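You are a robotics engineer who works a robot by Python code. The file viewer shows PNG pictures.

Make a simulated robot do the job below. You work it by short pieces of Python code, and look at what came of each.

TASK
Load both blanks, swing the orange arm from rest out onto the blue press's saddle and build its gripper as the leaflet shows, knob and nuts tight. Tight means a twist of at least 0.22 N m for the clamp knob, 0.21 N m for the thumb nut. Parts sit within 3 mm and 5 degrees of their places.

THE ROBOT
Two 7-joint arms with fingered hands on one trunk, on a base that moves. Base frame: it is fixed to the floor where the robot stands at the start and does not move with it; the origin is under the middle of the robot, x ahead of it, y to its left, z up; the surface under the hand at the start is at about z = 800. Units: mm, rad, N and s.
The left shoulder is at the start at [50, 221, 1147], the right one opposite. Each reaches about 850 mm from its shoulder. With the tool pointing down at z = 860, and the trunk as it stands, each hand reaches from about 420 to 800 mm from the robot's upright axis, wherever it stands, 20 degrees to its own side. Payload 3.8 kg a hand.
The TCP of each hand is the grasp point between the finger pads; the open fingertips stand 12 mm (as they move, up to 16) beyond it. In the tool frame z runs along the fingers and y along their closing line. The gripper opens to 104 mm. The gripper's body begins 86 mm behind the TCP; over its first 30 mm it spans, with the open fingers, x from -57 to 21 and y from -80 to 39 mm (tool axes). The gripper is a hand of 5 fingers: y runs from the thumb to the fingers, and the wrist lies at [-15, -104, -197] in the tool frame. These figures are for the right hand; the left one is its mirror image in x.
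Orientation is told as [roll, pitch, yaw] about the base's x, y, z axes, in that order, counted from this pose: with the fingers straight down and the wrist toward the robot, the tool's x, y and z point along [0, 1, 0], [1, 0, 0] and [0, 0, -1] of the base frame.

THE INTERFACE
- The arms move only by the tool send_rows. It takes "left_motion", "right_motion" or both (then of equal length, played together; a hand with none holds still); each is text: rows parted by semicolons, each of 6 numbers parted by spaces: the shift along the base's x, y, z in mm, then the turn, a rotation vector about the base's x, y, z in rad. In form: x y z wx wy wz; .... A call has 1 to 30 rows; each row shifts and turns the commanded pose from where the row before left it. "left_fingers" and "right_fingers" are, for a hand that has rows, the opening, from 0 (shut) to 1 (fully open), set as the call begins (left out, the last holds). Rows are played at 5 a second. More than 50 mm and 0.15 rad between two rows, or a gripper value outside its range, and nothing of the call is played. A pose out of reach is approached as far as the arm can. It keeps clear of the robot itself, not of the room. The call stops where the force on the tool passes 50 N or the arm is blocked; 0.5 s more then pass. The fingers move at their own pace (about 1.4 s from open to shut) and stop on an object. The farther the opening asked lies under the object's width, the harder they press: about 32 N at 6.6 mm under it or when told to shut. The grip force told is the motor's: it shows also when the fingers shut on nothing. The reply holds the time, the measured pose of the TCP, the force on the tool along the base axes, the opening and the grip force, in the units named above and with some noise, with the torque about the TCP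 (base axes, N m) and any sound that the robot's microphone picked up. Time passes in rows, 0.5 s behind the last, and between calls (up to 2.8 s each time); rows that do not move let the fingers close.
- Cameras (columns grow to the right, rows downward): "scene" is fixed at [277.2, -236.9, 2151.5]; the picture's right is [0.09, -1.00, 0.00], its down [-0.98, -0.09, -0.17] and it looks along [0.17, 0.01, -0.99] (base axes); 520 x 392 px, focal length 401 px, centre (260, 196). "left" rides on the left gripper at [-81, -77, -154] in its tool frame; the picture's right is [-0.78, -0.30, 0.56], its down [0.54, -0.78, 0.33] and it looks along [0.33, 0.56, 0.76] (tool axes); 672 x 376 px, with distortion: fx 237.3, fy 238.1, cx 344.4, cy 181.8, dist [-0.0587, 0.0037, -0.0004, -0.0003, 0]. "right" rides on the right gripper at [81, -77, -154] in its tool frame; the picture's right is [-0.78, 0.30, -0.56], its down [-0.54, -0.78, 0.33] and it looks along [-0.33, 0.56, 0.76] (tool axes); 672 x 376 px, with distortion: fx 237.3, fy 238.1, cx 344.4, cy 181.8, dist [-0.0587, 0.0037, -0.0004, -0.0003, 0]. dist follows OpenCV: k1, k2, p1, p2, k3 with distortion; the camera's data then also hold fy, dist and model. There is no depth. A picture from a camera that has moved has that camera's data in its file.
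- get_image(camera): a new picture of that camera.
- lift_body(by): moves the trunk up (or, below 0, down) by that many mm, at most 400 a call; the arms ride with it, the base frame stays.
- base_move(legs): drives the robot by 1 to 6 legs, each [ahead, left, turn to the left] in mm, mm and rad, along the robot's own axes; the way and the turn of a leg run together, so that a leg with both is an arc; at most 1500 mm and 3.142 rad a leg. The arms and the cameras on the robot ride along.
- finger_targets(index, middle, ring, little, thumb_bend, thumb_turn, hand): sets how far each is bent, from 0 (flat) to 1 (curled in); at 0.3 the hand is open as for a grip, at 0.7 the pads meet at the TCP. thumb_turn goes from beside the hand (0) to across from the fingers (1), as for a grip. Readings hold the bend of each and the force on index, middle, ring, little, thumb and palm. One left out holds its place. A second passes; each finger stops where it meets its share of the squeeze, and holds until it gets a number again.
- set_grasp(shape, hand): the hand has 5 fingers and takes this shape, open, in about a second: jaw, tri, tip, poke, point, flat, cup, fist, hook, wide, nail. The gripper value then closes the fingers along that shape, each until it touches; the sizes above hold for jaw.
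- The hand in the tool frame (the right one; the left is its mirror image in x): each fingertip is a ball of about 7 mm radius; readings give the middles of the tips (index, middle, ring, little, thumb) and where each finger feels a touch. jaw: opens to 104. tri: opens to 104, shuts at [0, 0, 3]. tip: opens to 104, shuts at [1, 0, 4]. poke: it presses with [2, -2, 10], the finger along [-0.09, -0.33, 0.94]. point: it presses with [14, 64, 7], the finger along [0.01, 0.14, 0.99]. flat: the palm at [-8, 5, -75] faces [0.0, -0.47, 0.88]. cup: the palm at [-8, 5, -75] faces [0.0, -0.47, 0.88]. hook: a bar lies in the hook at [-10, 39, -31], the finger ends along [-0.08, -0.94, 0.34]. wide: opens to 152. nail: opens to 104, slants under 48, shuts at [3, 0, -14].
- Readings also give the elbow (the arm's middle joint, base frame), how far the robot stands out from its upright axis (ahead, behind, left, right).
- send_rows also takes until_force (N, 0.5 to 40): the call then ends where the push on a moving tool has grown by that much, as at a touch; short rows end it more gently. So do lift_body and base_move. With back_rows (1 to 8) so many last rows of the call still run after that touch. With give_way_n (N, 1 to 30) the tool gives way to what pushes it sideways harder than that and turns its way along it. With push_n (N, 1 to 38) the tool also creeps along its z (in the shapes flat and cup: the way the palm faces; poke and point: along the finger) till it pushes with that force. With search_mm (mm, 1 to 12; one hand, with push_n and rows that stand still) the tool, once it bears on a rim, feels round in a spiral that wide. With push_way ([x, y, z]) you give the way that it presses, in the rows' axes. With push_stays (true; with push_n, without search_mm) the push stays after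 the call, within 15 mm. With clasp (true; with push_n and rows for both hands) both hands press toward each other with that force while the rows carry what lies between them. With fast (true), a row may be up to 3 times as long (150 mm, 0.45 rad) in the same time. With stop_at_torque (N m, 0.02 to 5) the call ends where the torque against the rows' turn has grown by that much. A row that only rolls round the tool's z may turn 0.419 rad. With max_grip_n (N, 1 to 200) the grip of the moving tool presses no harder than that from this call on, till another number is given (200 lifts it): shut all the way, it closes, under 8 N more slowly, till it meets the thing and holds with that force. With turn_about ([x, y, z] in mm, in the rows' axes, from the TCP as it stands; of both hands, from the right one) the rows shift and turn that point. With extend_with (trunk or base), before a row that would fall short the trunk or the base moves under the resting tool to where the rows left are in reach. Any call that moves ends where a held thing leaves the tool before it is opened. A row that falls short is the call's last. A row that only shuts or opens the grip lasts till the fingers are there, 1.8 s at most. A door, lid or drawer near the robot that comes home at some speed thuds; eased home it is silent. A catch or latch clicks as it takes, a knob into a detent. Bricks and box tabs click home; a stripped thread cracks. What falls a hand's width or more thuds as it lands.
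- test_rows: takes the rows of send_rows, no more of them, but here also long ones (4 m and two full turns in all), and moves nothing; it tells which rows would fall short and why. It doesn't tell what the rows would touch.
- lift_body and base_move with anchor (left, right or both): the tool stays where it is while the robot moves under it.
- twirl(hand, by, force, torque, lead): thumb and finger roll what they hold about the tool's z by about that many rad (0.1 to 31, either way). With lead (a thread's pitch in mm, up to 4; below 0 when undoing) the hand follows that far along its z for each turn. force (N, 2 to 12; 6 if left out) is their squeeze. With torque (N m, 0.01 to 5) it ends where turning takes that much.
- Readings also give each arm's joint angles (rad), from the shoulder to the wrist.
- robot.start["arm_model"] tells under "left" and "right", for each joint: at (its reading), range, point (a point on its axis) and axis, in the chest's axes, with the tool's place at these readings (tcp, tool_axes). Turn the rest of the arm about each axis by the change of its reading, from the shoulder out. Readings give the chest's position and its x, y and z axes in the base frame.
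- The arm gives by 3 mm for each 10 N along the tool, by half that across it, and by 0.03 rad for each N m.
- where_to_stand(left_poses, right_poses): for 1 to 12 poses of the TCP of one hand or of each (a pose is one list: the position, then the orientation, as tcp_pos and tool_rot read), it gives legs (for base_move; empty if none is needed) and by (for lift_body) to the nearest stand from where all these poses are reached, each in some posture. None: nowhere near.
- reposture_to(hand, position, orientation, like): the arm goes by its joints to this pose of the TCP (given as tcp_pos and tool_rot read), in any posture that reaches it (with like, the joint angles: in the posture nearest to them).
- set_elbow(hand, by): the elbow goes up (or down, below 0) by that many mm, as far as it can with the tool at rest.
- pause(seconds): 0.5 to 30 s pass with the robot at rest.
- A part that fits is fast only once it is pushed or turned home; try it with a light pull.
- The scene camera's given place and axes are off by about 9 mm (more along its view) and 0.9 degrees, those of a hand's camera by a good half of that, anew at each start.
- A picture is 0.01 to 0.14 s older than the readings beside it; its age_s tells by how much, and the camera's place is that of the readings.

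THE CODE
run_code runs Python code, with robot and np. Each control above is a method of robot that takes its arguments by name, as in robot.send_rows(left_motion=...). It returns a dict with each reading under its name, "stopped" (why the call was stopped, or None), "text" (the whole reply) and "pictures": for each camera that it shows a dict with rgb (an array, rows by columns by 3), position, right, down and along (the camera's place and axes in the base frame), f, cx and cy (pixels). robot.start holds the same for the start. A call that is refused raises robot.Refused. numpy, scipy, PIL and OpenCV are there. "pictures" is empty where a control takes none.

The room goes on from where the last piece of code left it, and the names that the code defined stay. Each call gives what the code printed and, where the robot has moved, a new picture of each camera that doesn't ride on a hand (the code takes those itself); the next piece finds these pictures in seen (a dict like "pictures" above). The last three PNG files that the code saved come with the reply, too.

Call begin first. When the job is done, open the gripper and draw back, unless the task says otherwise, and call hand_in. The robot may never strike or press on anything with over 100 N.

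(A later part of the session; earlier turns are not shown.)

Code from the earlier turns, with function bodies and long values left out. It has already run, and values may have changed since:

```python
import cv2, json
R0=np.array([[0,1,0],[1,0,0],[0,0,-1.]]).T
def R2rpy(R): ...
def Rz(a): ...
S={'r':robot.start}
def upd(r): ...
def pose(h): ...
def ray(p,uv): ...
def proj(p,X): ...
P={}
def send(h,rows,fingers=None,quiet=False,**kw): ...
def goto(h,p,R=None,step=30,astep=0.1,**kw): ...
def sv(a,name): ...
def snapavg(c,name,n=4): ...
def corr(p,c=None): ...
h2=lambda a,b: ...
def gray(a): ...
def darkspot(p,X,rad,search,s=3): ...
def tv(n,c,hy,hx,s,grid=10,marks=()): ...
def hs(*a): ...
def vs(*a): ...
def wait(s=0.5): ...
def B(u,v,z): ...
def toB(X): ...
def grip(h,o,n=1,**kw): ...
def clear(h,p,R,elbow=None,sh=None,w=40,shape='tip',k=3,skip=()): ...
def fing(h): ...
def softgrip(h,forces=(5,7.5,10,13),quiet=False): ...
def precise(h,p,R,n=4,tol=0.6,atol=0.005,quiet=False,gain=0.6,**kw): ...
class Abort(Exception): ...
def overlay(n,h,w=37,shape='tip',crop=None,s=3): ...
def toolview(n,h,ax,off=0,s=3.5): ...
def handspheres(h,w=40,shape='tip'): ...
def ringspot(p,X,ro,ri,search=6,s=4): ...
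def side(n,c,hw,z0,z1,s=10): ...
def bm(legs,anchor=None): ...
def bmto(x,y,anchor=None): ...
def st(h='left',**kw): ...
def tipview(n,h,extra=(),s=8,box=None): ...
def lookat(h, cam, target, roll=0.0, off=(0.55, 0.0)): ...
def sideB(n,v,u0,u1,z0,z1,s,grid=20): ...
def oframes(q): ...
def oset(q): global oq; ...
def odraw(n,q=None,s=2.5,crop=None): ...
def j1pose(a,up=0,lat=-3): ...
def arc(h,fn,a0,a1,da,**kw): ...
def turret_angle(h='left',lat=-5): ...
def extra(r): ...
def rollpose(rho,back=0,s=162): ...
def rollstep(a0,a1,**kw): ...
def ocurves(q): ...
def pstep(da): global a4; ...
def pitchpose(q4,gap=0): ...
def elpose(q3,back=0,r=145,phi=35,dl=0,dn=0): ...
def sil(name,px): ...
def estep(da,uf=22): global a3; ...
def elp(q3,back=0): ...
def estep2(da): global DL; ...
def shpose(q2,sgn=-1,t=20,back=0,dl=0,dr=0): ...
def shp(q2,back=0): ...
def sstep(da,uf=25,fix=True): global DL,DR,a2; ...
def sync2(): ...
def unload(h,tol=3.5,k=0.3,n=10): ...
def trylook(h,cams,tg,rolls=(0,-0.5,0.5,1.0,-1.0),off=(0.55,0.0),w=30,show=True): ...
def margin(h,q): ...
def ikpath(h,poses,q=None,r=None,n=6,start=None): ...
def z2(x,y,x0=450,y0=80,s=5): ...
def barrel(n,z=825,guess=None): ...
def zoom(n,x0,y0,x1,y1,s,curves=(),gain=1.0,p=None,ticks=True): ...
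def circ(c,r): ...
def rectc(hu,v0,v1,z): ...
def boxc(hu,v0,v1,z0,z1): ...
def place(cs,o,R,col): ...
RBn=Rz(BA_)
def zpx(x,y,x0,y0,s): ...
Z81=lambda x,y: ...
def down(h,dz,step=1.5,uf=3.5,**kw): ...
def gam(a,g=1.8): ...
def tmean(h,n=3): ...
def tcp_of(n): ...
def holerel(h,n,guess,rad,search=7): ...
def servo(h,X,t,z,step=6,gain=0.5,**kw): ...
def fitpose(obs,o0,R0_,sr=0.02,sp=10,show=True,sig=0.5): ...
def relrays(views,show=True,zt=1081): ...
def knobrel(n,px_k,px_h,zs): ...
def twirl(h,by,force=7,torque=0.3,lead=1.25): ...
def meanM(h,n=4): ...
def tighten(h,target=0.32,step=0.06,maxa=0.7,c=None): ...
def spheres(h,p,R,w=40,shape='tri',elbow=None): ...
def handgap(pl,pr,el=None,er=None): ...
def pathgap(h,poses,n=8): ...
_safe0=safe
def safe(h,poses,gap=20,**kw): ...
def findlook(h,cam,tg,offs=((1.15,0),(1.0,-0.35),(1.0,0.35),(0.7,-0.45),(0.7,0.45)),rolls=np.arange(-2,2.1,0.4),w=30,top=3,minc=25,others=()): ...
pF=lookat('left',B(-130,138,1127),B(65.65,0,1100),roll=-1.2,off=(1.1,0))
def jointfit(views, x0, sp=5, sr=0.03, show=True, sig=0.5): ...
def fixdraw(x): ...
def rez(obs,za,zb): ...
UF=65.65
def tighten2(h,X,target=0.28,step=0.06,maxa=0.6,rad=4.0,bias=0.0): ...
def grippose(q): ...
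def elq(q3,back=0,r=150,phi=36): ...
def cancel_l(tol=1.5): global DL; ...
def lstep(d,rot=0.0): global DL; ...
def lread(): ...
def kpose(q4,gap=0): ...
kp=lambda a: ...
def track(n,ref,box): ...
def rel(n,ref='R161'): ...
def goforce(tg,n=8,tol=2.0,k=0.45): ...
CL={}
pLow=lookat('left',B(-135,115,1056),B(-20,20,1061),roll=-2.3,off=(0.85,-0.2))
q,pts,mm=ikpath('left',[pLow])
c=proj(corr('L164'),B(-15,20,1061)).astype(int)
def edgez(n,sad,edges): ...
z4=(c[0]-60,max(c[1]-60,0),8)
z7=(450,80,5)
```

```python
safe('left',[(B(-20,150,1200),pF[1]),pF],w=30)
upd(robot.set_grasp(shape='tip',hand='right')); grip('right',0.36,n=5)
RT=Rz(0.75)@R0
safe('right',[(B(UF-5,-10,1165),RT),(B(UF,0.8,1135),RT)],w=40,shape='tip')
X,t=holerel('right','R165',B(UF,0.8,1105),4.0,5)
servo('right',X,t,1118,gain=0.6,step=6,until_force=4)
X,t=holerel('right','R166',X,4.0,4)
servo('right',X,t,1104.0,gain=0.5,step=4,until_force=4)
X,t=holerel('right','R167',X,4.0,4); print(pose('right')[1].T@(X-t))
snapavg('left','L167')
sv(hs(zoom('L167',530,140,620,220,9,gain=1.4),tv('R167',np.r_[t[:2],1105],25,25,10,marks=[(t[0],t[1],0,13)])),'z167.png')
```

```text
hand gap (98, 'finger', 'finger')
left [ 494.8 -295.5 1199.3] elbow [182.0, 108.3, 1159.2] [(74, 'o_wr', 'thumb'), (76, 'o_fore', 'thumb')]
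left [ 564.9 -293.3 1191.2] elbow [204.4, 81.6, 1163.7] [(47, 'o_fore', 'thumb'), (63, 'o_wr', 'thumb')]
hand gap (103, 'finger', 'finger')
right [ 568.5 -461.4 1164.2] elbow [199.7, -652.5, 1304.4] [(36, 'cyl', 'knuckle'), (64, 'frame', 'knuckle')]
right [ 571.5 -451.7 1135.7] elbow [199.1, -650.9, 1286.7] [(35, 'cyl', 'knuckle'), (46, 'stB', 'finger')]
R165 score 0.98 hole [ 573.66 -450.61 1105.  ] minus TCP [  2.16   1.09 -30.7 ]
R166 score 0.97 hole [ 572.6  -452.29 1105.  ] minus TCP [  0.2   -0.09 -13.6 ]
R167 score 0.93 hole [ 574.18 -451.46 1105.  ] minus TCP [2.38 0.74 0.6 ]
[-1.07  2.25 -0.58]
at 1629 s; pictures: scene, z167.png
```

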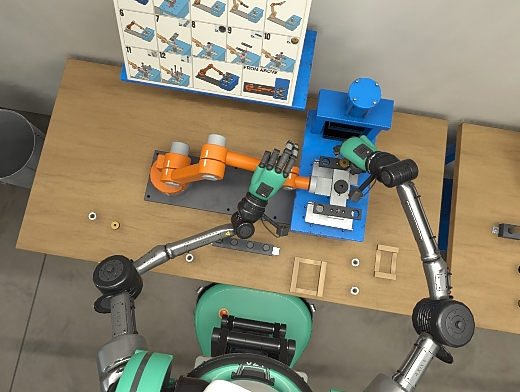

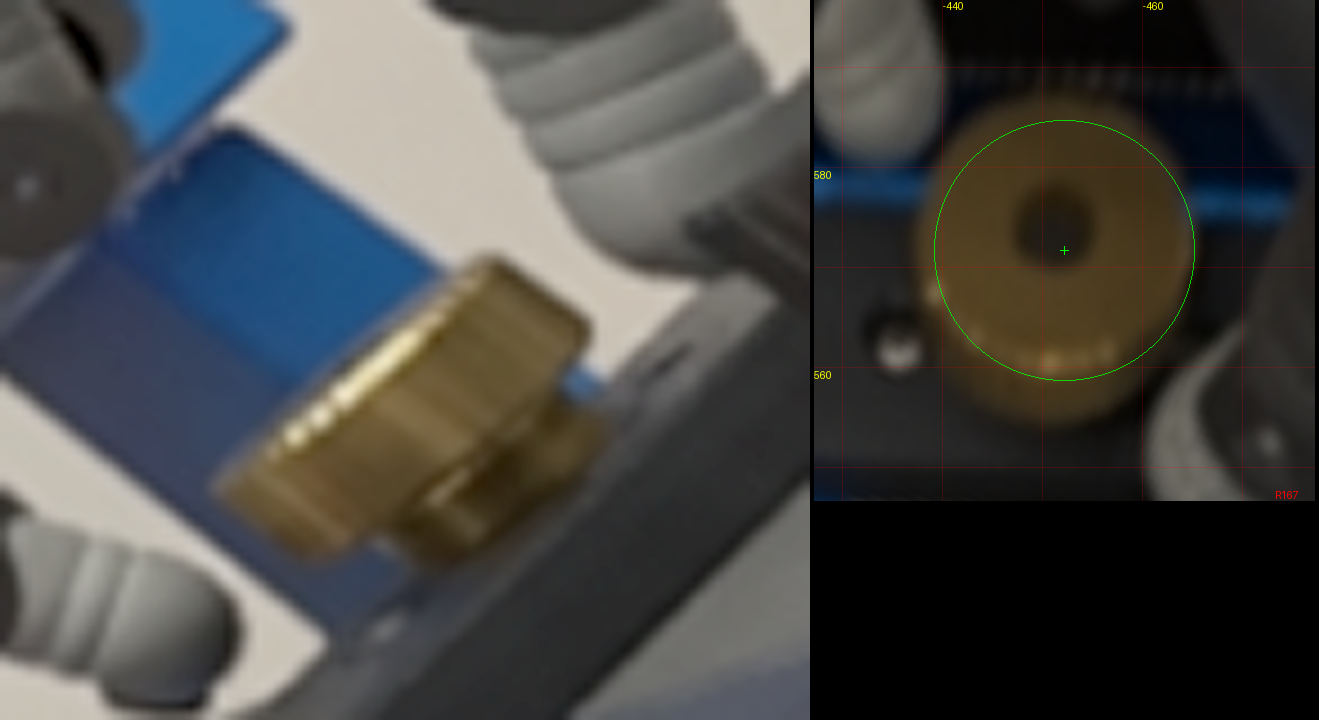

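```python
import inspect
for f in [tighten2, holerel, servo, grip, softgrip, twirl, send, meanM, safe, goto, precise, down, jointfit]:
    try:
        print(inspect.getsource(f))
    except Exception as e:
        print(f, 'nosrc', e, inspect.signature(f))
```

```text
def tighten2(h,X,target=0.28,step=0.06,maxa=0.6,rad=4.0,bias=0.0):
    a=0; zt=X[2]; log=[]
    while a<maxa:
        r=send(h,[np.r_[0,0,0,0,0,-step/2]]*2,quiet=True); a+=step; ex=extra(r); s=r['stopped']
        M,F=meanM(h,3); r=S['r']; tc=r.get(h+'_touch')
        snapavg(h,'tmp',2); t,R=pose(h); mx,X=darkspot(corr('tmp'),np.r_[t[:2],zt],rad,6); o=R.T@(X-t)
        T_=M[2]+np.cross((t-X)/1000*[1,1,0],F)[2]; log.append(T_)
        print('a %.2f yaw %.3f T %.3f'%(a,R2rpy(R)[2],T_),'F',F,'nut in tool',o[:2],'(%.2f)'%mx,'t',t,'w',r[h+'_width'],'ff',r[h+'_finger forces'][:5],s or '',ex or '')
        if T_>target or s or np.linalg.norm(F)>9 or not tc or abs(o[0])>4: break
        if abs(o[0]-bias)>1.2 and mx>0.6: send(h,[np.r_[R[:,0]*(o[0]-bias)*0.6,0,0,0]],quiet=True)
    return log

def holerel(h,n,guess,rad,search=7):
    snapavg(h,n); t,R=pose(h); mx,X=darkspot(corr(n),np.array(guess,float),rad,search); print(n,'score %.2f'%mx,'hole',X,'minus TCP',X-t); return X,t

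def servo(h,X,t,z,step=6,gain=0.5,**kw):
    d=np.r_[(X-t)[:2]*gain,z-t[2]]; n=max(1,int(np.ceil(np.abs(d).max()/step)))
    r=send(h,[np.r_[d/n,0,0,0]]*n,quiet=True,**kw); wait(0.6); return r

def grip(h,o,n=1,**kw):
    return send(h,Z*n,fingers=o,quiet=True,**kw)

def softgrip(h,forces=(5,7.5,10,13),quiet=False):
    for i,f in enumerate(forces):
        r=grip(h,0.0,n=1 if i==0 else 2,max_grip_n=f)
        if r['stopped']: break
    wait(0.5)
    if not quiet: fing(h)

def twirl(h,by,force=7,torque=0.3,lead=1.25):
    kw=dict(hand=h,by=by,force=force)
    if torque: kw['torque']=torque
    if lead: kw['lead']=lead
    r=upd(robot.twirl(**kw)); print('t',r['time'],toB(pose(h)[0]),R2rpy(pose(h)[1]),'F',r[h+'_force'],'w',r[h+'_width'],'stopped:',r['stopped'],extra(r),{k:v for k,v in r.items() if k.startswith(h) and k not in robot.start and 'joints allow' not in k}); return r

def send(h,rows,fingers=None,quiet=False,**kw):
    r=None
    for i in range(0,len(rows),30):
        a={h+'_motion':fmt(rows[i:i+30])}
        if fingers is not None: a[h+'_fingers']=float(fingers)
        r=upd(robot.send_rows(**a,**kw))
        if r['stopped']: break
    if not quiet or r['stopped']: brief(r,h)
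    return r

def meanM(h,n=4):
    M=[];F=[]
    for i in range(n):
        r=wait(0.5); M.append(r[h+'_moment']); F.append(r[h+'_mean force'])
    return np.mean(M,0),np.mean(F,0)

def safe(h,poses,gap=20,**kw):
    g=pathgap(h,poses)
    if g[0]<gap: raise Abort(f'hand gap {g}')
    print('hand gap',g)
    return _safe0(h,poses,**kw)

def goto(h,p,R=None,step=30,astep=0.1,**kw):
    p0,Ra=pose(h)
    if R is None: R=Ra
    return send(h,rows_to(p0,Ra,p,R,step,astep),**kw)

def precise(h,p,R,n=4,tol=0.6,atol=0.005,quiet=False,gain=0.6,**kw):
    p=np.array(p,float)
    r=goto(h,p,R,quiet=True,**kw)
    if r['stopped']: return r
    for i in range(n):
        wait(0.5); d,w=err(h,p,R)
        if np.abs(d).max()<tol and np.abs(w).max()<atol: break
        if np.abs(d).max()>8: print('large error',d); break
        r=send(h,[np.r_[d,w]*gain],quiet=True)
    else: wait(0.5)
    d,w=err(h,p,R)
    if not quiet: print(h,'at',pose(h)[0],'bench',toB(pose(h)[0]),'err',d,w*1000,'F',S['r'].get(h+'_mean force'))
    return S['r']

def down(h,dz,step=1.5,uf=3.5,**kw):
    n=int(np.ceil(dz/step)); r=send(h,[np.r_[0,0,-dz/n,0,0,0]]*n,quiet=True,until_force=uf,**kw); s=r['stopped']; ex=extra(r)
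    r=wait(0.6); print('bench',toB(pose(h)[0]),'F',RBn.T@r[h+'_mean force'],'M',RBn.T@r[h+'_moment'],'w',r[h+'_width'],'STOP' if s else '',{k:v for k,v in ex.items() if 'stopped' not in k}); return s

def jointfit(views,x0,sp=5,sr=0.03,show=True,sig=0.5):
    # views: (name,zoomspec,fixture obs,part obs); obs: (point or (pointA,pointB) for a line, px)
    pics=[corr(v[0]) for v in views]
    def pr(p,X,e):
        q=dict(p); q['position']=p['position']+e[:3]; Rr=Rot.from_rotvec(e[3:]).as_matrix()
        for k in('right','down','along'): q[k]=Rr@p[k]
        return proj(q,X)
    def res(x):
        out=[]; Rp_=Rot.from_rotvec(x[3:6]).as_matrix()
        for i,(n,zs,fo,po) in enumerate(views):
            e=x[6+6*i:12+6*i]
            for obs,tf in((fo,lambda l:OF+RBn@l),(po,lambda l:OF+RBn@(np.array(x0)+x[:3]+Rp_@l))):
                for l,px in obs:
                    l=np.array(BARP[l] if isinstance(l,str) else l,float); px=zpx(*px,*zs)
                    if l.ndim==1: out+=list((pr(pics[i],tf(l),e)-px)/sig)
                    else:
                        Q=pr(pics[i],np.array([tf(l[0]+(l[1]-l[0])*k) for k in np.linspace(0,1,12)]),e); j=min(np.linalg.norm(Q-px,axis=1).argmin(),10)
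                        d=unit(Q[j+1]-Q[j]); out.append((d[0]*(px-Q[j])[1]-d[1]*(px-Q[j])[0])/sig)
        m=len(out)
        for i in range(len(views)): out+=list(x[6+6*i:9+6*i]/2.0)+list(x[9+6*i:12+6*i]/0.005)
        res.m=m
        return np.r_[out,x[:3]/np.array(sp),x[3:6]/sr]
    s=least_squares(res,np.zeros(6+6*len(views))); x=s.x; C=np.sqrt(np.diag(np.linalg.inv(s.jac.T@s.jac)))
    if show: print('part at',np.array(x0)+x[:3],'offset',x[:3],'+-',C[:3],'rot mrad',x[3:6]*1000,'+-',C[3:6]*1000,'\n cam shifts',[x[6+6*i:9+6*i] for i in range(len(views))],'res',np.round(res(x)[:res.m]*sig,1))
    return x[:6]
at 1629 s; pictures: none, as the robot has not moved
```

```python
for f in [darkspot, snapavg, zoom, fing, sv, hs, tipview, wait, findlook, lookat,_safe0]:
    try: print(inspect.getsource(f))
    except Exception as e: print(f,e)
X,t=holerel('right','r0',X,4.0,4); print(pose('right')[1].T@(X-t))
servo('right',X,t,t[2],gain=0.5)
X,t=holerel('right','r1',X,4.0,4); print(pose('right')[1].T@(X-t), t)
snapavg('left','l1')
sv(hs(zoom('r1',250,60,450,260,3),zoom('l1',250,80,450,280,3)))
```

```text
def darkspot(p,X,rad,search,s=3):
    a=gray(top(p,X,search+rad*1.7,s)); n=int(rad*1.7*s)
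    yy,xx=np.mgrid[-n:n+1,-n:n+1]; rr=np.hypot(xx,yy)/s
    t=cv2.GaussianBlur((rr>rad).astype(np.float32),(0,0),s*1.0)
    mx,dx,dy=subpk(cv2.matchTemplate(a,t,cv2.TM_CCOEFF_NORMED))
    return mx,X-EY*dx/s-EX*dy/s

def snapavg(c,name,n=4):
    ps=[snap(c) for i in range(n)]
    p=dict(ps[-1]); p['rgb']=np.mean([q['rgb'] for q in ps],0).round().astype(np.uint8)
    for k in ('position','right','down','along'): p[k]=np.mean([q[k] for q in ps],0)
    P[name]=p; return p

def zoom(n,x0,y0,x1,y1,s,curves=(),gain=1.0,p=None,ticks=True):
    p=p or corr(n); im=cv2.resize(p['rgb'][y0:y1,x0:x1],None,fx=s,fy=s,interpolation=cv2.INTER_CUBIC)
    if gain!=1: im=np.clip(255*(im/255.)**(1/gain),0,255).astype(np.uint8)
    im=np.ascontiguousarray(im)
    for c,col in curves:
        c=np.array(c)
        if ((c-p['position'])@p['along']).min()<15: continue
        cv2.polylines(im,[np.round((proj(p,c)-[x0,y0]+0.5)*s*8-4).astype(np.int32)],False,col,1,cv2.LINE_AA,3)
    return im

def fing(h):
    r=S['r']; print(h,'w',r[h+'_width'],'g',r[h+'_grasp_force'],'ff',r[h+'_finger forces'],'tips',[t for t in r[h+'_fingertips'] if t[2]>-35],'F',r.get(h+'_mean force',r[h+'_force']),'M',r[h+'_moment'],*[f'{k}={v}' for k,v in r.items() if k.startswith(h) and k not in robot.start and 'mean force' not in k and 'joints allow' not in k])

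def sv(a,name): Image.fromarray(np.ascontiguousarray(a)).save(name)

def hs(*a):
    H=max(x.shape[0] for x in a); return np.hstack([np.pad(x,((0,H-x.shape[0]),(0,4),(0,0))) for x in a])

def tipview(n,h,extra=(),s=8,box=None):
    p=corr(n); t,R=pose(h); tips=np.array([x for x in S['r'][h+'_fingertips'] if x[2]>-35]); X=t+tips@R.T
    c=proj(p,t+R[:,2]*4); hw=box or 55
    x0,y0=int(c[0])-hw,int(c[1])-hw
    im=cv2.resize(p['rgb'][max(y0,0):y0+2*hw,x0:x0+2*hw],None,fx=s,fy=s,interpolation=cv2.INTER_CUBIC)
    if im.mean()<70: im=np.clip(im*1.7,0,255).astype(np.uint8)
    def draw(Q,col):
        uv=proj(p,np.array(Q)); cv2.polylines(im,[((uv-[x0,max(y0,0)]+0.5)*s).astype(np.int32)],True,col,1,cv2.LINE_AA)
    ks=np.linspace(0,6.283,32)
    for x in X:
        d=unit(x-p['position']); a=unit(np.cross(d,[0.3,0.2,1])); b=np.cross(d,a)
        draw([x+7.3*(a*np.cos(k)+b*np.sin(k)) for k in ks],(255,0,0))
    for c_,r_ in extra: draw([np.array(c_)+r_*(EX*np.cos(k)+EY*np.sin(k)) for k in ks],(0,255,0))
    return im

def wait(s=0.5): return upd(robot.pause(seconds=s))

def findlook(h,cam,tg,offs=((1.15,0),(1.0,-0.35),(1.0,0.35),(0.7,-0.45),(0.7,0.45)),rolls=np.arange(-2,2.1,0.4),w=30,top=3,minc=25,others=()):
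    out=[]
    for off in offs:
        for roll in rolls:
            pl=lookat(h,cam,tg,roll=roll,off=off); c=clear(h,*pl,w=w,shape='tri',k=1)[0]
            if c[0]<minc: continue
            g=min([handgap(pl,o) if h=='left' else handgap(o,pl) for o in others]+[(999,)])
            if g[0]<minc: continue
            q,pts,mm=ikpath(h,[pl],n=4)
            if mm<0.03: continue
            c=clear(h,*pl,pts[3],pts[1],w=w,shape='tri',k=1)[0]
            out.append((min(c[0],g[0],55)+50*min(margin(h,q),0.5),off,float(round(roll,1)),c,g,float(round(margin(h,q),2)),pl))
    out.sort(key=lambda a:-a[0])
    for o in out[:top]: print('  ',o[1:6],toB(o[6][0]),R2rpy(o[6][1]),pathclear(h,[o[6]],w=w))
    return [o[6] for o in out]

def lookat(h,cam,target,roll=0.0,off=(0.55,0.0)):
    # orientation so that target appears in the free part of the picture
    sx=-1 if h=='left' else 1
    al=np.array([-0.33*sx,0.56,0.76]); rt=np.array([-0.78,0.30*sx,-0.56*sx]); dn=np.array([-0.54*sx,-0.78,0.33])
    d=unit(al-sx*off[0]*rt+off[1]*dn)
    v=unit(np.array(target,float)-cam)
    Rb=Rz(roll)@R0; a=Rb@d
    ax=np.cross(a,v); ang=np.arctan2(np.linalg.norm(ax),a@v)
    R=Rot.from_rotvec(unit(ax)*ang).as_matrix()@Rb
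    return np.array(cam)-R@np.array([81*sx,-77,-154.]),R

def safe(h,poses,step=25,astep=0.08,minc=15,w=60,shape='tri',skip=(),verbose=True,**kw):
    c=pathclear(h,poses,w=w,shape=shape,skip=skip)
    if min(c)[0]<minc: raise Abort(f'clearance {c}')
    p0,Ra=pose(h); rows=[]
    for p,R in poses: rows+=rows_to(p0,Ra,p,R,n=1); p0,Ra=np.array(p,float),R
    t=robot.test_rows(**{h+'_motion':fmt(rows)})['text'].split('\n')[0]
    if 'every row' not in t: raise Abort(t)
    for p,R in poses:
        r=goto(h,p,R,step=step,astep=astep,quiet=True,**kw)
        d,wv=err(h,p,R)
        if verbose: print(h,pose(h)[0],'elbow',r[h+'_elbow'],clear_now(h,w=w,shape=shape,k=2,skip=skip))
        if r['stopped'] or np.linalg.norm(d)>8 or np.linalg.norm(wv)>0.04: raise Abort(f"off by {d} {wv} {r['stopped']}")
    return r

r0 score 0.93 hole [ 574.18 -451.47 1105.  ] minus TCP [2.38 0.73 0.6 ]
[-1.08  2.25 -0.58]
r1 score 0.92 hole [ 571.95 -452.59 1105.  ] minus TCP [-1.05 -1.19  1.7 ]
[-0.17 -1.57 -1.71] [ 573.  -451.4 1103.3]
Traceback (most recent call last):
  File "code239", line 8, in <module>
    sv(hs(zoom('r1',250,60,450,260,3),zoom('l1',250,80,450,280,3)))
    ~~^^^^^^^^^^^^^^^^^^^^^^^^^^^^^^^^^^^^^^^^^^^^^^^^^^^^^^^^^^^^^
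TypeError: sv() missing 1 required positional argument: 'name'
at 1631 s; pictures: scene
```

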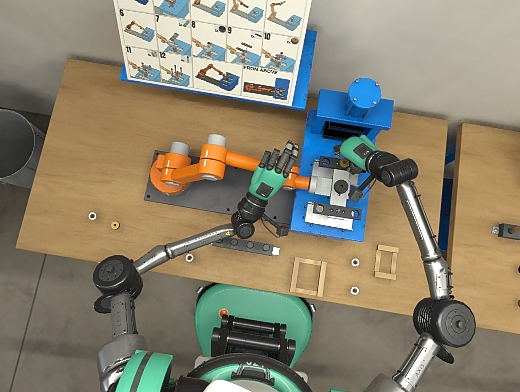

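```python
sv(hs(zoom('r1',250,60,450,260,3),zoom('l1',400,80,650,300,3)),'a.png')
sv(corr('l1')['rgb'],'b.png'); fing('right')
```

```text
right w 36.6 g 0.1 ff [0.0, 0.0, 0.0, 0.0, 0.1, 0.1] tips [[0.8, 25.3, 4.1], [0.8, -26.1, 3.4]] F [0.32, 0.15, -0.18] M [-0.05, 0.0, -0.02]
at 1631 s; pictures: a.png, b.png
```

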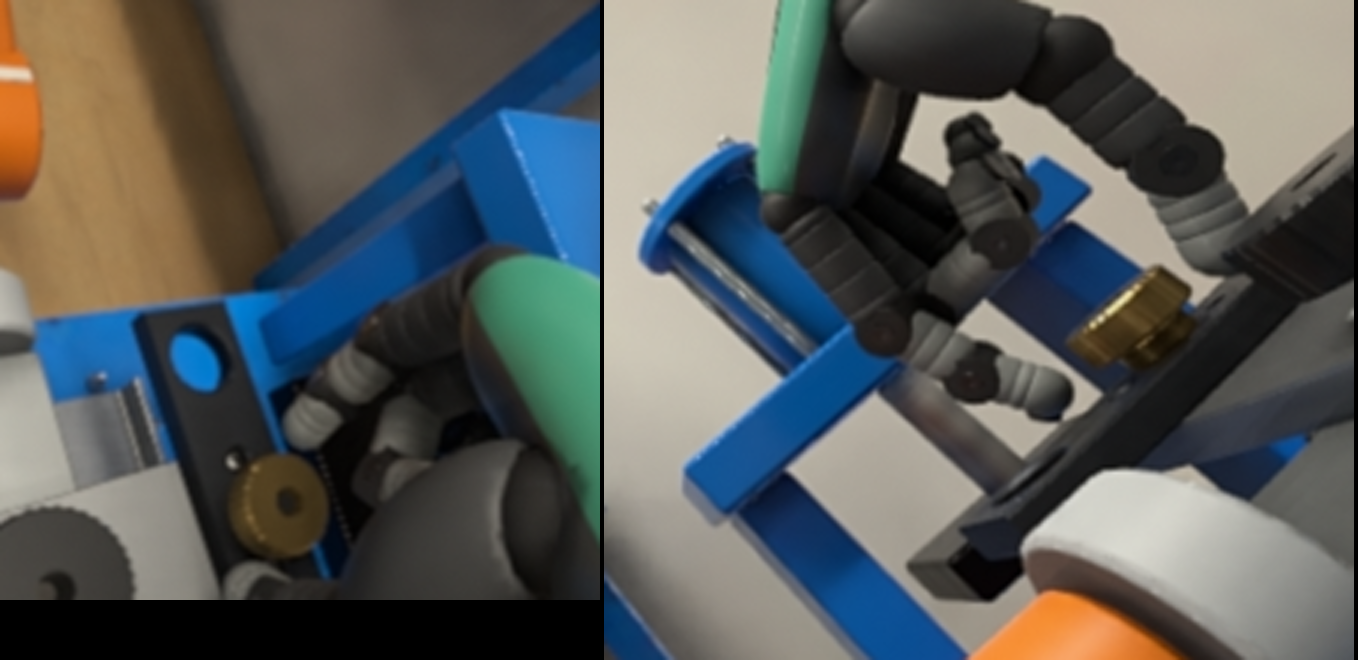

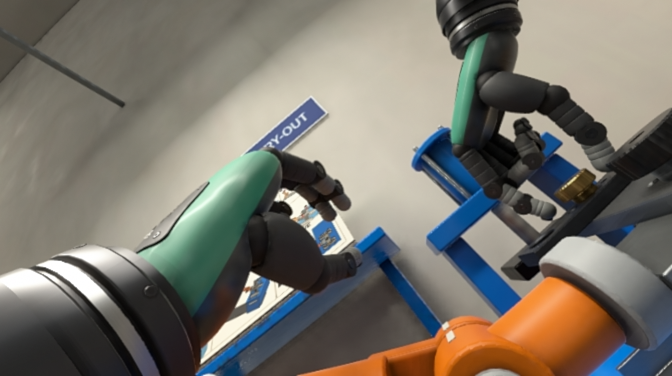

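```python
def nutstate(h,X):
    M,F=meanM(h,2); r=S['r']
    snapavg(h,'tmp',2); t,R=pose(h); mx,X=darkspot(corr('tmp'),np.r_[t[:2],X[2]],4.0,6); o=R.T@(X-t)
    print('w',r[h+'_width'],'ff',r[h+'_finger forces'][:5],'F',F,'M',M,'nut in tool',o[:2],'(%.2f)'%mx,'t',t,'tips',[t for t in r[h+'_fingertips'] if t[2]>-15],r.get(h+'_touch')); return X
send('right',[np.r_[-0.2,-0.2,0,0,0,0]],quiet=True)
for o in (29,25,21.5):
    grip('right',o/104,n=3,max_grip_n=26); X=nutstate('right',X)
```

```text
w 26.6 ff [0.0, 0.0, 0.1, 0.0, 0.1] F [ 0.15 -0.23 -0.24] M [0.   0.01 0.01] nut in tool [-0.06 -1.43] (0.93) t [ 572.9 -451.5 1103.3] tips [[0.1, 22.6, 4.1], [-0.2, -23.0, 3.8]] None
w 22.9 ff [0.0, 0.1, 0.0, 0.1, 1.7] F [-1.  -0.9  0. ] M [ 0.01  0.01 -0.03] nut in tool [-0.29 -2.31] (0.92) t [ 573.4 -450.8 1103.9] tips [[0.1, 19.8, 4.9], [0.6, -20.9, 2.8]] [None, None, None, None, [0.0, -14.3, 3.2]]
w 22.1 ff [6.7, 0.0, 0.0, 0.1, 6.2] F [ 0.46 -0.   -0.01] M [ 0.01 -0.    0.  ] nut in tool [-0.34 -0.74] (0.94) t [ 573.3 -450.7 1103.8] tips [[-0.1, 17.1, 3.6], [-0.2, -20.4, 3.1]] [[0.7, 11.8, 4.2], None, None, None, [0.8, -13.9, 2.8]]
at 1637 s; pictures: scene
```

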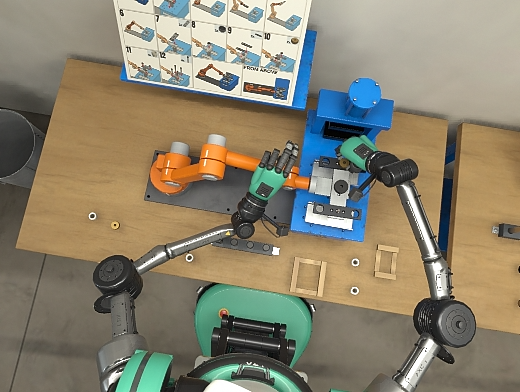

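```python
for o in (18.4,):
    grip('right',o/104,n=3,max_grip_n=26); X=nutstate('right',X)
```

```text
w 20.4 ff [11.6, 0.1, 0.0, 0.1, 11.5] F [-0.07  0.37  0.03] M [ 0.01 -0.01  0.01] nut in tool [-0.23 -0.65] (0.94) t [ 573.3 -450.8 1103.9] tips [[1.3, 16.4, 4.1], [-0.3, -18.9, 3.7]] [[1.0, 12.2, 4.1], None, None, None, [-0.1, -13.8, 3.0]]
at 1640 s; pictures: scene
```

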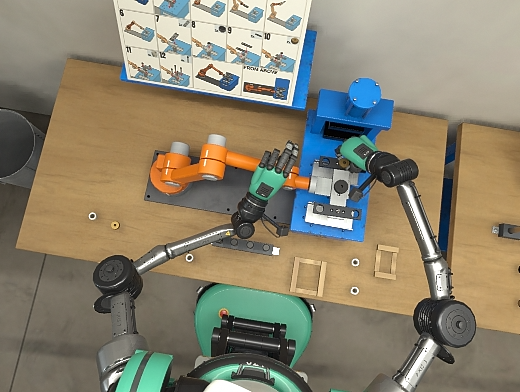

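```python
for o in (15.2,):
    grip('right',o/104,n=3,max_grip_n=26); X=nutstate('right',X)
```

```text
w 18.5 ff [17.4, 0.0, 0.0, 0.0, 17.8] F [-0.24 -0.32  0.2 ] M [-0.01  0.01  0.06] nut in tool [-0.24 -0.4 ] (0.94) t [ 573.3 -451.1 1104. ] tips [[0.4, 16.9, 4.0], [0.3, -18.6, 2.8]] [[0.7, 12.0, 4.1], None, None, None, [0.3, -14.2, 3.6]]
at 1642 s; pictures: scene
```

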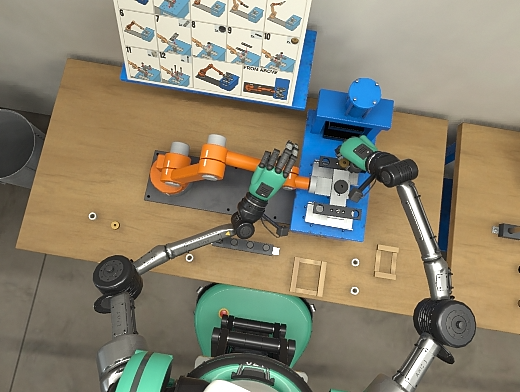

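```python
M0,F0=meanM('right',6); print(M0,F0)
log=tighten2('right',X,target=0.28,step=0.05,maxa=0.3)
```

```text
[0.02 0.   0.07] [-1.16  0.55 -0.06]
a 0.05 yaw 0.700 T 0.096 F [-1.09  0.57  0.04] nut in tool [-1.2   0.67] (0.94) t [ 573.  -451.  1103.9] w 18.8 ff [17.5, 0.0, 0.0, 0.0, 17.9]  
a 0.10 yaw 0.647 T 0.136 F [-0.64  1.17  0.37] nut in tool [2.35 0.85] (0.96) t [ 572.7 -452.7 1104.2] w 18.6 ff [23.1, 0.1, 0.0, 0.0, 22.3]  
a 0.15 yaw 0.604 T 0.208 F [-0.03 -2.27  0.06] nut in tool [-1.29  0.02] (0.94) t [ 573.4 -451.1 1104.2] w 19.4 ff [18.3, 0.0, 0.0, 0.0, 20.0]  
a 0.20 yaw 0.556 T 0.229 F [-3.39  1.75  0.1 ] nut in tool [-0.15  1.3 ] (0.94) t [ 572.4 -451.7 1104.4] w 18.9 ff [18.9, 0.1, 0.0, 0.0, 20.0]  
a 0.25 yaw 0.505 T 0.278 F [-3.51  2.44  0.2 ] nut in tool [-0.87 -0.7 ] (0.95) t [ 572.7 -451.  1104.7] w 18.9 ff [19.5, 0.1, 0.1, 0.0, 20.6]  
a 0.30 yaw 0.449 T 0.026 F [ 0.05 -3.47  0.43] nut in tool [4.62 0.74] (0.94) t [ 575.  -455.7 1104.1] w 18.0 ff [17.1, 0.0, 0.0, 0.0, 18.1]
at 1660 s; pictures: scene
```

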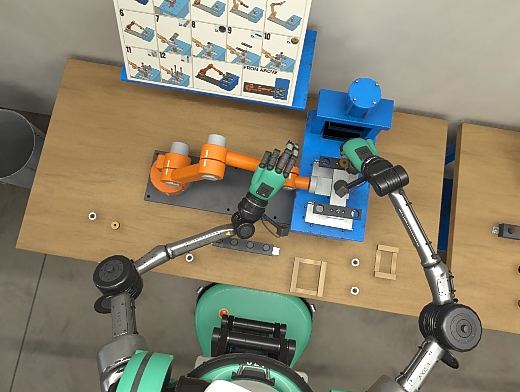

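```python
X=nutstate('right',X)
print(S['r']['text'][:1500])
snapavg('left','l2'); snapavg('right','r2')
grip('right',0.36,n=3); X=nutstate('right',X)
sv(vs(hs(zoom('r1',250,60,450,260,3),zoom('l1',400,80,650,300,3)),hs(zoom('r2',250,60,450,260,3),zoom('l2',400,80,650,300,3))),'a.png')
```

```text
w 18.9 ff [15.4, 0.0, 0.0, 0.1, 16.9] F [ 1.3  -4.25  0.54] M [0.01 0.01 0.01] nut in tool [5.47 0.34] (0.94) t [ 575.6 -456.2 1104. ] tips [[0.7, 15.6, 4.2], [0.4, -17.5, 2.2]] [[2.2, 12.1, 3.7], None, None, None, [1.4, -13.4, 2.9]]
time: 1661.2
left_tcp_pos: [566.0, -293.2, 1188.8]
left_tool_rot: [0.856, -1.274, -1.157]
left_force: [0.5, -0.1, -0.2]
left_mean force: [-0.1, -0.29, 0.03]
left_moment: [0.0, 0.02, 0.01]
left_width: 30.7
left_grasp_force: 0.2
left_shape: tri
left_bend: [0.58, 0.58, 0.95, 0.96, 0.58, 1.0]
left_finger forces: [0.0, 0.0, 0.0, 0.0, 0.0, 0.1]
left_fingertips: [[-9.2, 22.9, 3.4], [8.6, 22.1, 3.0], [25.2, -7.5, -55.1], [36.3, -7.7, -61.7], [0.3, -22.7, 2.8]]
left_joint angles: [0.915, 0.559, -1.306, 1.676, -1.248, -0.82, 1.871]
left_elbow: [200.9, 82.9, 1166.9]
right_tcp_pos: [575.6, -456.2, 1104.0]
right_tool_rot: [-0.008, -0.009, 0.449]
right_force: [1.5, -3.9, 0.6]
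right_mean force: [1.02, -4.16, 0.36]
right_moment: [0.01, 0.03, 0.01]
right_width: 18.9
right_grasp_force: 17.0
right_shape: tip
right_bend: [0.63, 1.0, 1.0, 1.0, 0.62, 1.0]
right_finger forces: [15.4, 0.0, 0.0, 0.1, 16.9, 0.0]
right_fingertips: [[0.7, 15.6, 4.2], [-7.5, -3.5, -59.0], [-25.7, -3.6, -65.7], [-36.8, -5.2, -70.2], [0.4, -17.5, 2.2]]
right_touch: [[2.2, 12.1, 3.7], -, -, -, [1.4, -13.4, 2.9]]
right_joint angles: [1.393, 0.717, -1.339, 1.34, 1.326, -0.993, 0.12]
right_elbow: [190.6, -659.7, 1282.8]
trunk travel left (down, up): [-391.0, 65.0]
robot x, y, heading: [-40.2, -257.2, -0.048]
stands out: [674.0, 347.0, 423.0, 465.0]
chest position: [-64.1, -254.8, 1321.4]
chest axes: [[0.9986, -0.0509, -0.0129], [0.0509, 0.9987, 0.0007], [0.0128, -0.0014, 0.9999]]
w 36.2 ff [0.0, 0.1, 0.0, 0.1, 0.1] F [ 0.06 -0.1  -0.04] M [-0.01  0.04  0.01] nut in tool [4.44 0.85] (0.93) t [ 574.8 -455.7 1104. ] tips [[0.0, 25.3, 3.7], [0.4, -26.7, 3.7]] None
at 1666 s; pictures: scene, a.png
```

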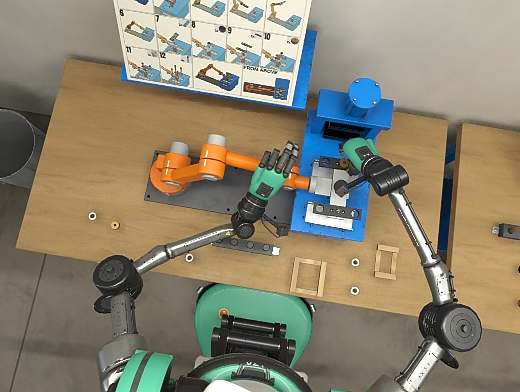

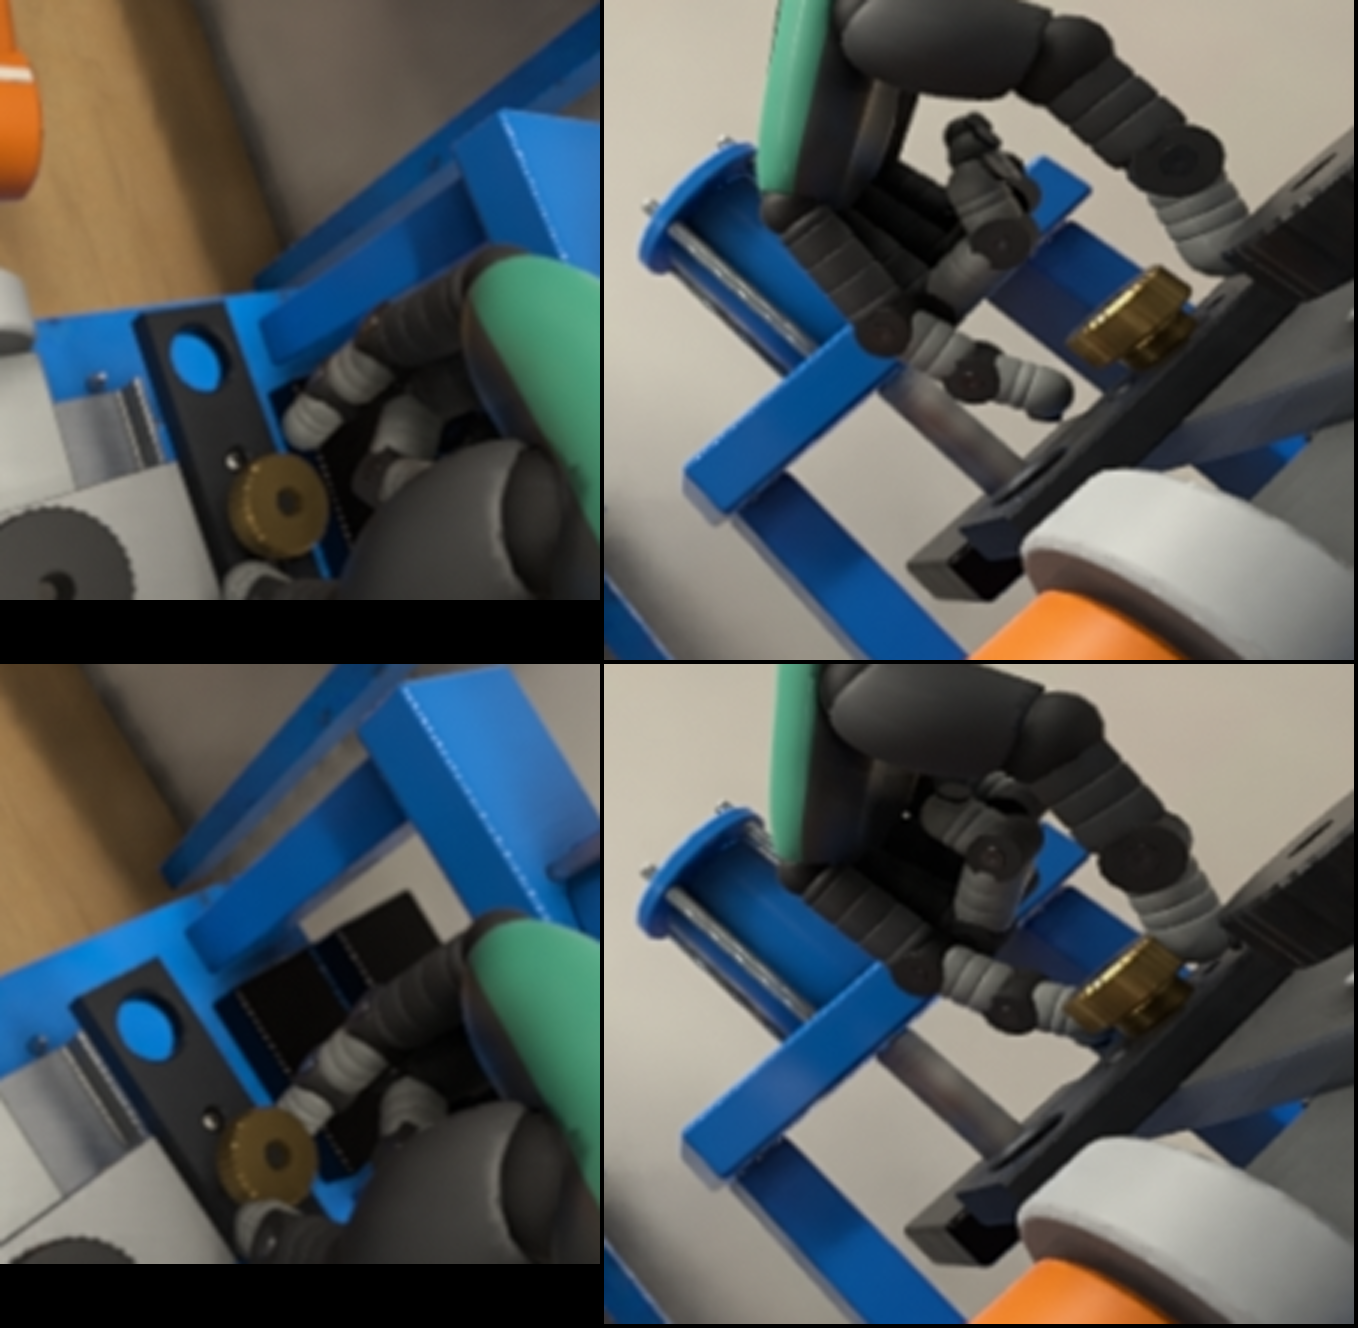

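```python
def centre(h,X,z,tolx=0.6,toly=1.2,n=5,rad=4.0):
    for i in range(n):
        snapavg(h,'tmp',3); t,R=pose(h); mx,X=darkspot(corr('tmp'),np.array(X),rad,6); o=R.T@(X-t)
        print('score %.2f'%mx,'in tool',o[:2],'t',t)
        if mx<0.6: raise Abort('lost')
        if abs(o[0])<tolx and abs(o[1])<toly and abs(t[2]-z)<1.2: break
        servo(h,X,t,t[2]+(z-t[2])*0.6,gain=0.45)
    return X
X=centre('right',X,1104)
```

```text
score 0.94 in tool [4.44 0.86] t [ 574.8 -455.7 1104. ]
score 0.90 in tool [-2.26 -0.52] t [ 572.3 -450.  1104. ]
score 0.91 in tool [-2.97 -0.52] t [ 572.5 -450.2 1104.6]
score 0.90 in tool [-0.51  0.79] t [ 572.9 -452.9 1103.5]
at 1669 s; pictures: scene
```

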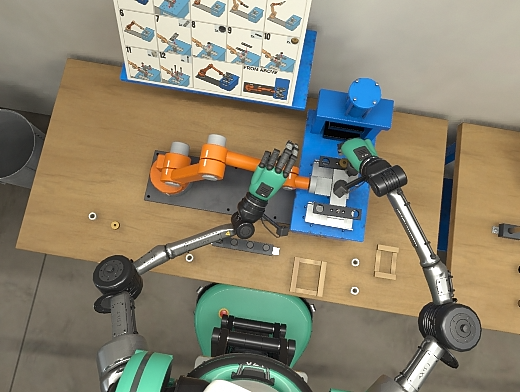

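```python
SOUNDS=[]
def upd(r):
    S['r']=r
    for k in r:
        if 'sound' in k or 'heard' in k:
            if r[k]: SOUNDS.append((r['time'],k,r[k])); print('SOUND',r['time'],k,r[k])
    return r
for o in (26,21.5,18.3,15.1):
    grip('right',o/104,n=3,max_grip_n=26)
X=nutstate('right',X)
log=tighten2('right',X,target=0.25,step=0.04,maxa=0.3)
```

```text
w 20.6 ff [20.6, 0.0, 0.0, 0.1, 23.1] F [ 0.66 -5.79 -0.07] M [-0.03  0.01  0.01] nut in tool [3.31 0.18] (0.94) t [ 573.7 -455.8 1103. ] tips [[-0.2, 16.2, 3.3], [0.4, -17.0, 2.2]] [[0.4, 12.0, 2.9], None, None, None, [1.6, -12.9, 1.9]]
a 0.04 yaw 0.407 T 0.094 F [ 1.66 -6.66  0.16] nut in tool [3.22 2.54] (0.93) t [ 573.5 -456.2 1103. ] w 20.6 ff [21.3, 0.0, 0.1, 0.0, 24.0]  
a 0.08 yaw 0.361 T 0.127 F [ 2.33 -8.5   0.42] nut in tool [5.21 1.74] (0.93) t [ 573.3 -456.2 1103.1] w 19.9 ff [21.3, 0.1, 0.1, 0.1, 24.5]
at 1678 s; pictures: scene
```

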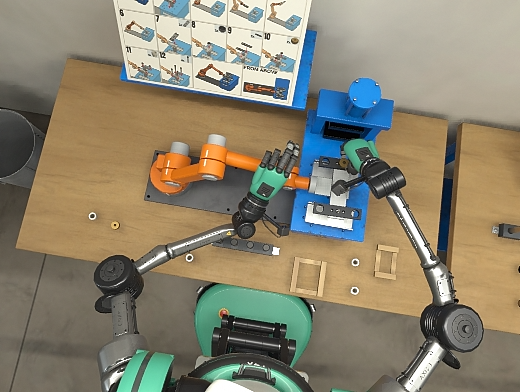

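```python
grip('right',0.36,n=3); X=nutstate('right',X); print(X)
snapavg('left','l3'); snapavg('right','r3')
a=gray(P['l1']['rgb']); b=gray(P['l3']['rgb'])
print(cv2.phaseCorrelate(a[230:376,480:672].astype(np.float32),b[230:376,480:672].astype(np.float32)), cv2.phaseCorrelate(a[150:290,400:480].astype(np.float32),b[150:290,400:480].astype(np.float32)))
sv(hs(zoom('l1',400,80,670,376,2),zoom('l3',400,80,670,376,2)),'a.png')
for i in range(6):
    r=wait(0.5); print(r['right_tcp_pos'],r['right_joint angles'],r['chest position'],r['robot x, y, heading'])
```

```text
w 38.6 ff [0.0, 0.0, 0.1, 0.0, 0.0] F [ 0.09  0.23 -0.04] M [0.01 0.   0.01] nut in tool [ 3.28 -1.08] (0.91) t [ 573.5 -454.1 1104.1] tips [[0.2, 25.9, 3.9], [-0.5, -26.7, 3.0]] None
[ 571.32 -451.42 1105.  ]
((0.20145479023250346, 0.4798624330213528), 1.066790565384759) ((0.004302800753137603, 0.10057608092502335), 0.9678229621715015)
[573.5, -454.1, 1104.1] [1.393, 0.724, -1.344, 1.377, 1.253, -1.002, 0.26] [-65.7, -253.7, 1320.6] [-40.2, -257.2, -0.048]
[573.5, -454.0, 1104.1] [1.393, 0.724, -1.344, 1.377, 1.253, -1.002, 0.26] [-65.7, -253.7, 1320.6] [-40.2, -257.2, -0.048]
[573.5, -454.0, 1104.1] [1.393, 0.724, -1.344, 1.377, 1.253, -1.002, 0.26] [-65.7, -253.7, 1320.6] [-40.2, -257.2, -0.048]
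[573.5, -454.0, 1104.1] [1.393, 0.724, -1.344, 1.377, 1.253, -1.002, 0.26] [-65.7, -253.7, 1320.6] [-40.2, -257.2, -0.048]
[573.5, -454.0, 1104.1] [1.393, 0.724, -1.344, 1.377, 1.253, -1.002, 0.26] [-65.7, -253.7, 1320.6] [-40.2, -257.2, -0.048]
[573.5, -454.0, 1104.1] [1.393, 0.724, -1.344, 1.377, 1.253, -1.002, 0.26] [-65.7, -253.7, 1320.6] [-40.2, -257.2, -0.048]
at 1685 s; pictures: scene, a.png
```

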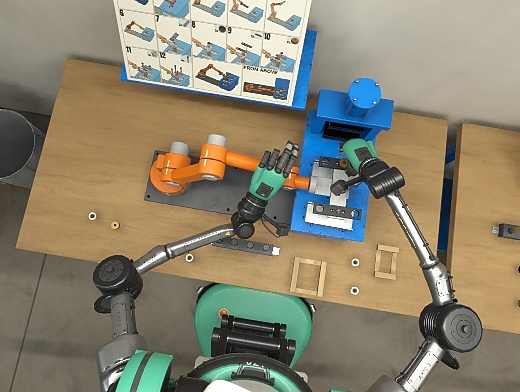

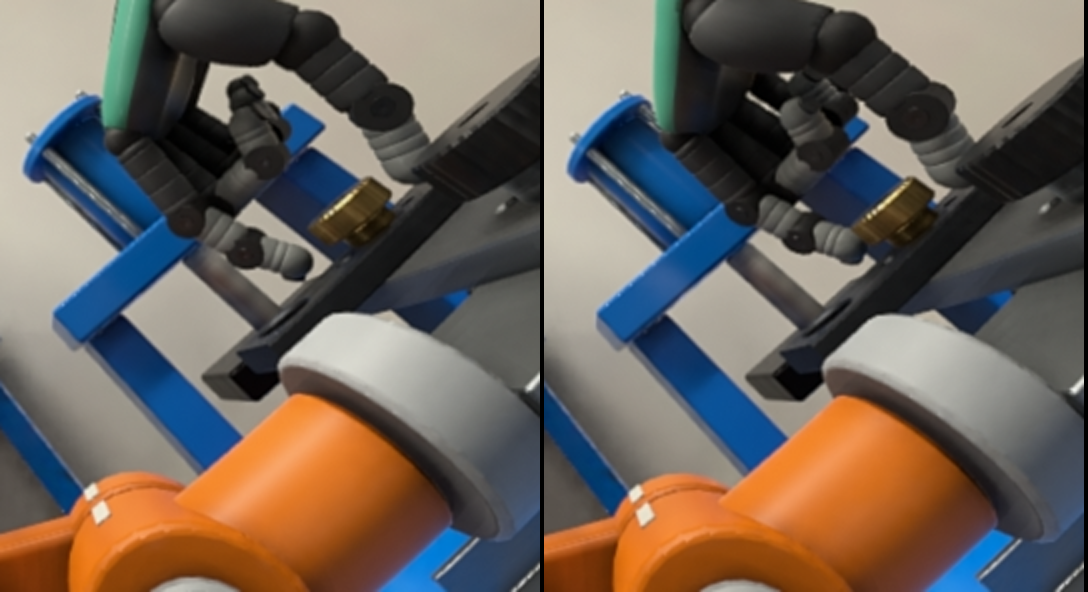

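```python
send('right',[np.r_[0,0,10,0,0,0]]*6)
import linecache
ks=sorted([k for k in linecache.cache if k.startswith('code')],key=lambda s:int(s[4:]))
print(len(ks),ks[:2],ks[-2:])
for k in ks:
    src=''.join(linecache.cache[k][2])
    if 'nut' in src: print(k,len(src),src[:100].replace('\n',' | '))
```

```text
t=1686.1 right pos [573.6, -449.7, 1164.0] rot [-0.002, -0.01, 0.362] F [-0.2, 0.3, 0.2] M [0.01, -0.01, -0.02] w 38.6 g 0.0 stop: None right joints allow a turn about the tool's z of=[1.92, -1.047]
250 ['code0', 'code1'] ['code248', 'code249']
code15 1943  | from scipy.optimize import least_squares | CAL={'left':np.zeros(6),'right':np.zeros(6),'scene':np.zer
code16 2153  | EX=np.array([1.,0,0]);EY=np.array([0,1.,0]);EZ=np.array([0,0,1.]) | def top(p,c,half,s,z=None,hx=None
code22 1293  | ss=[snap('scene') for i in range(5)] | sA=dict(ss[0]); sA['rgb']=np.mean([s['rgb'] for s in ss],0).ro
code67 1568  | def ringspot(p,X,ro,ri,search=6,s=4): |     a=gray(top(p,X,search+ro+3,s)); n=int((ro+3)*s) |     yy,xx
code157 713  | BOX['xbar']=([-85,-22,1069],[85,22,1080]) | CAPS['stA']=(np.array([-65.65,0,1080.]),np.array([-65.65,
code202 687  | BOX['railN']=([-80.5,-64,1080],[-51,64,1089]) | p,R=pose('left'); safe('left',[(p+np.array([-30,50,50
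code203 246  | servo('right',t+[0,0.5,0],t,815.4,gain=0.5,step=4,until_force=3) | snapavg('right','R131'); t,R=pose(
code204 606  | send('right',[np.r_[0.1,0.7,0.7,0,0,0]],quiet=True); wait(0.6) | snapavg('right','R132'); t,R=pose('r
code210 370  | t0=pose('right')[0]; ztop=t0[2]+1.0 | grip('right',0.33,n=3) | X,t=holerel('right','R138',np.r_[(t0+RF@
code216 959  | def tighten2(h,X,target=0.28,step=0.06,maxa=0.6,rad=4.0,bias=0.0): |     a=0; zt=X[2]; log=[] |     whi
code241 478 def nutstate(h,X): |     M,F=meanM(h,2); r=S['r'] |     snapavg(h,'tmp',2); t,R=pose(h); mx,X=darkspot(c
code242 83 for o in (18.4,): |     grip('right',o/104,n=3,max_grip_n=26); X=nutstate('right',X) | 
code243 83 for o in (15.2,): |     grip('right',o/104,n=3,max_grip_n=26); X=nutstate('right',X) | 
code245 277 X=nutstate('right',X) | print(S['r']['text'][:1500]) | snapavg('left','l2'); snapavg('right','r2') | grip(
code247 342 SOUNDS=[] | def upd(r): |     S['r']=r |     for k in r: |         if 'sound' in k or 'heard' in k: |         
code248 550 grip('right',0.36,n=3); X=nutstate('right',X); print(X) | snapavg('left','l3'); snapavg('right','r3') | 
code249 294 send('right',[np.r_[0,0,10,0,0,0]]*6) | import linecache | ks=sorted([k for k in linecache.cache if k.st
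at 1686 s; pictures: scene
```

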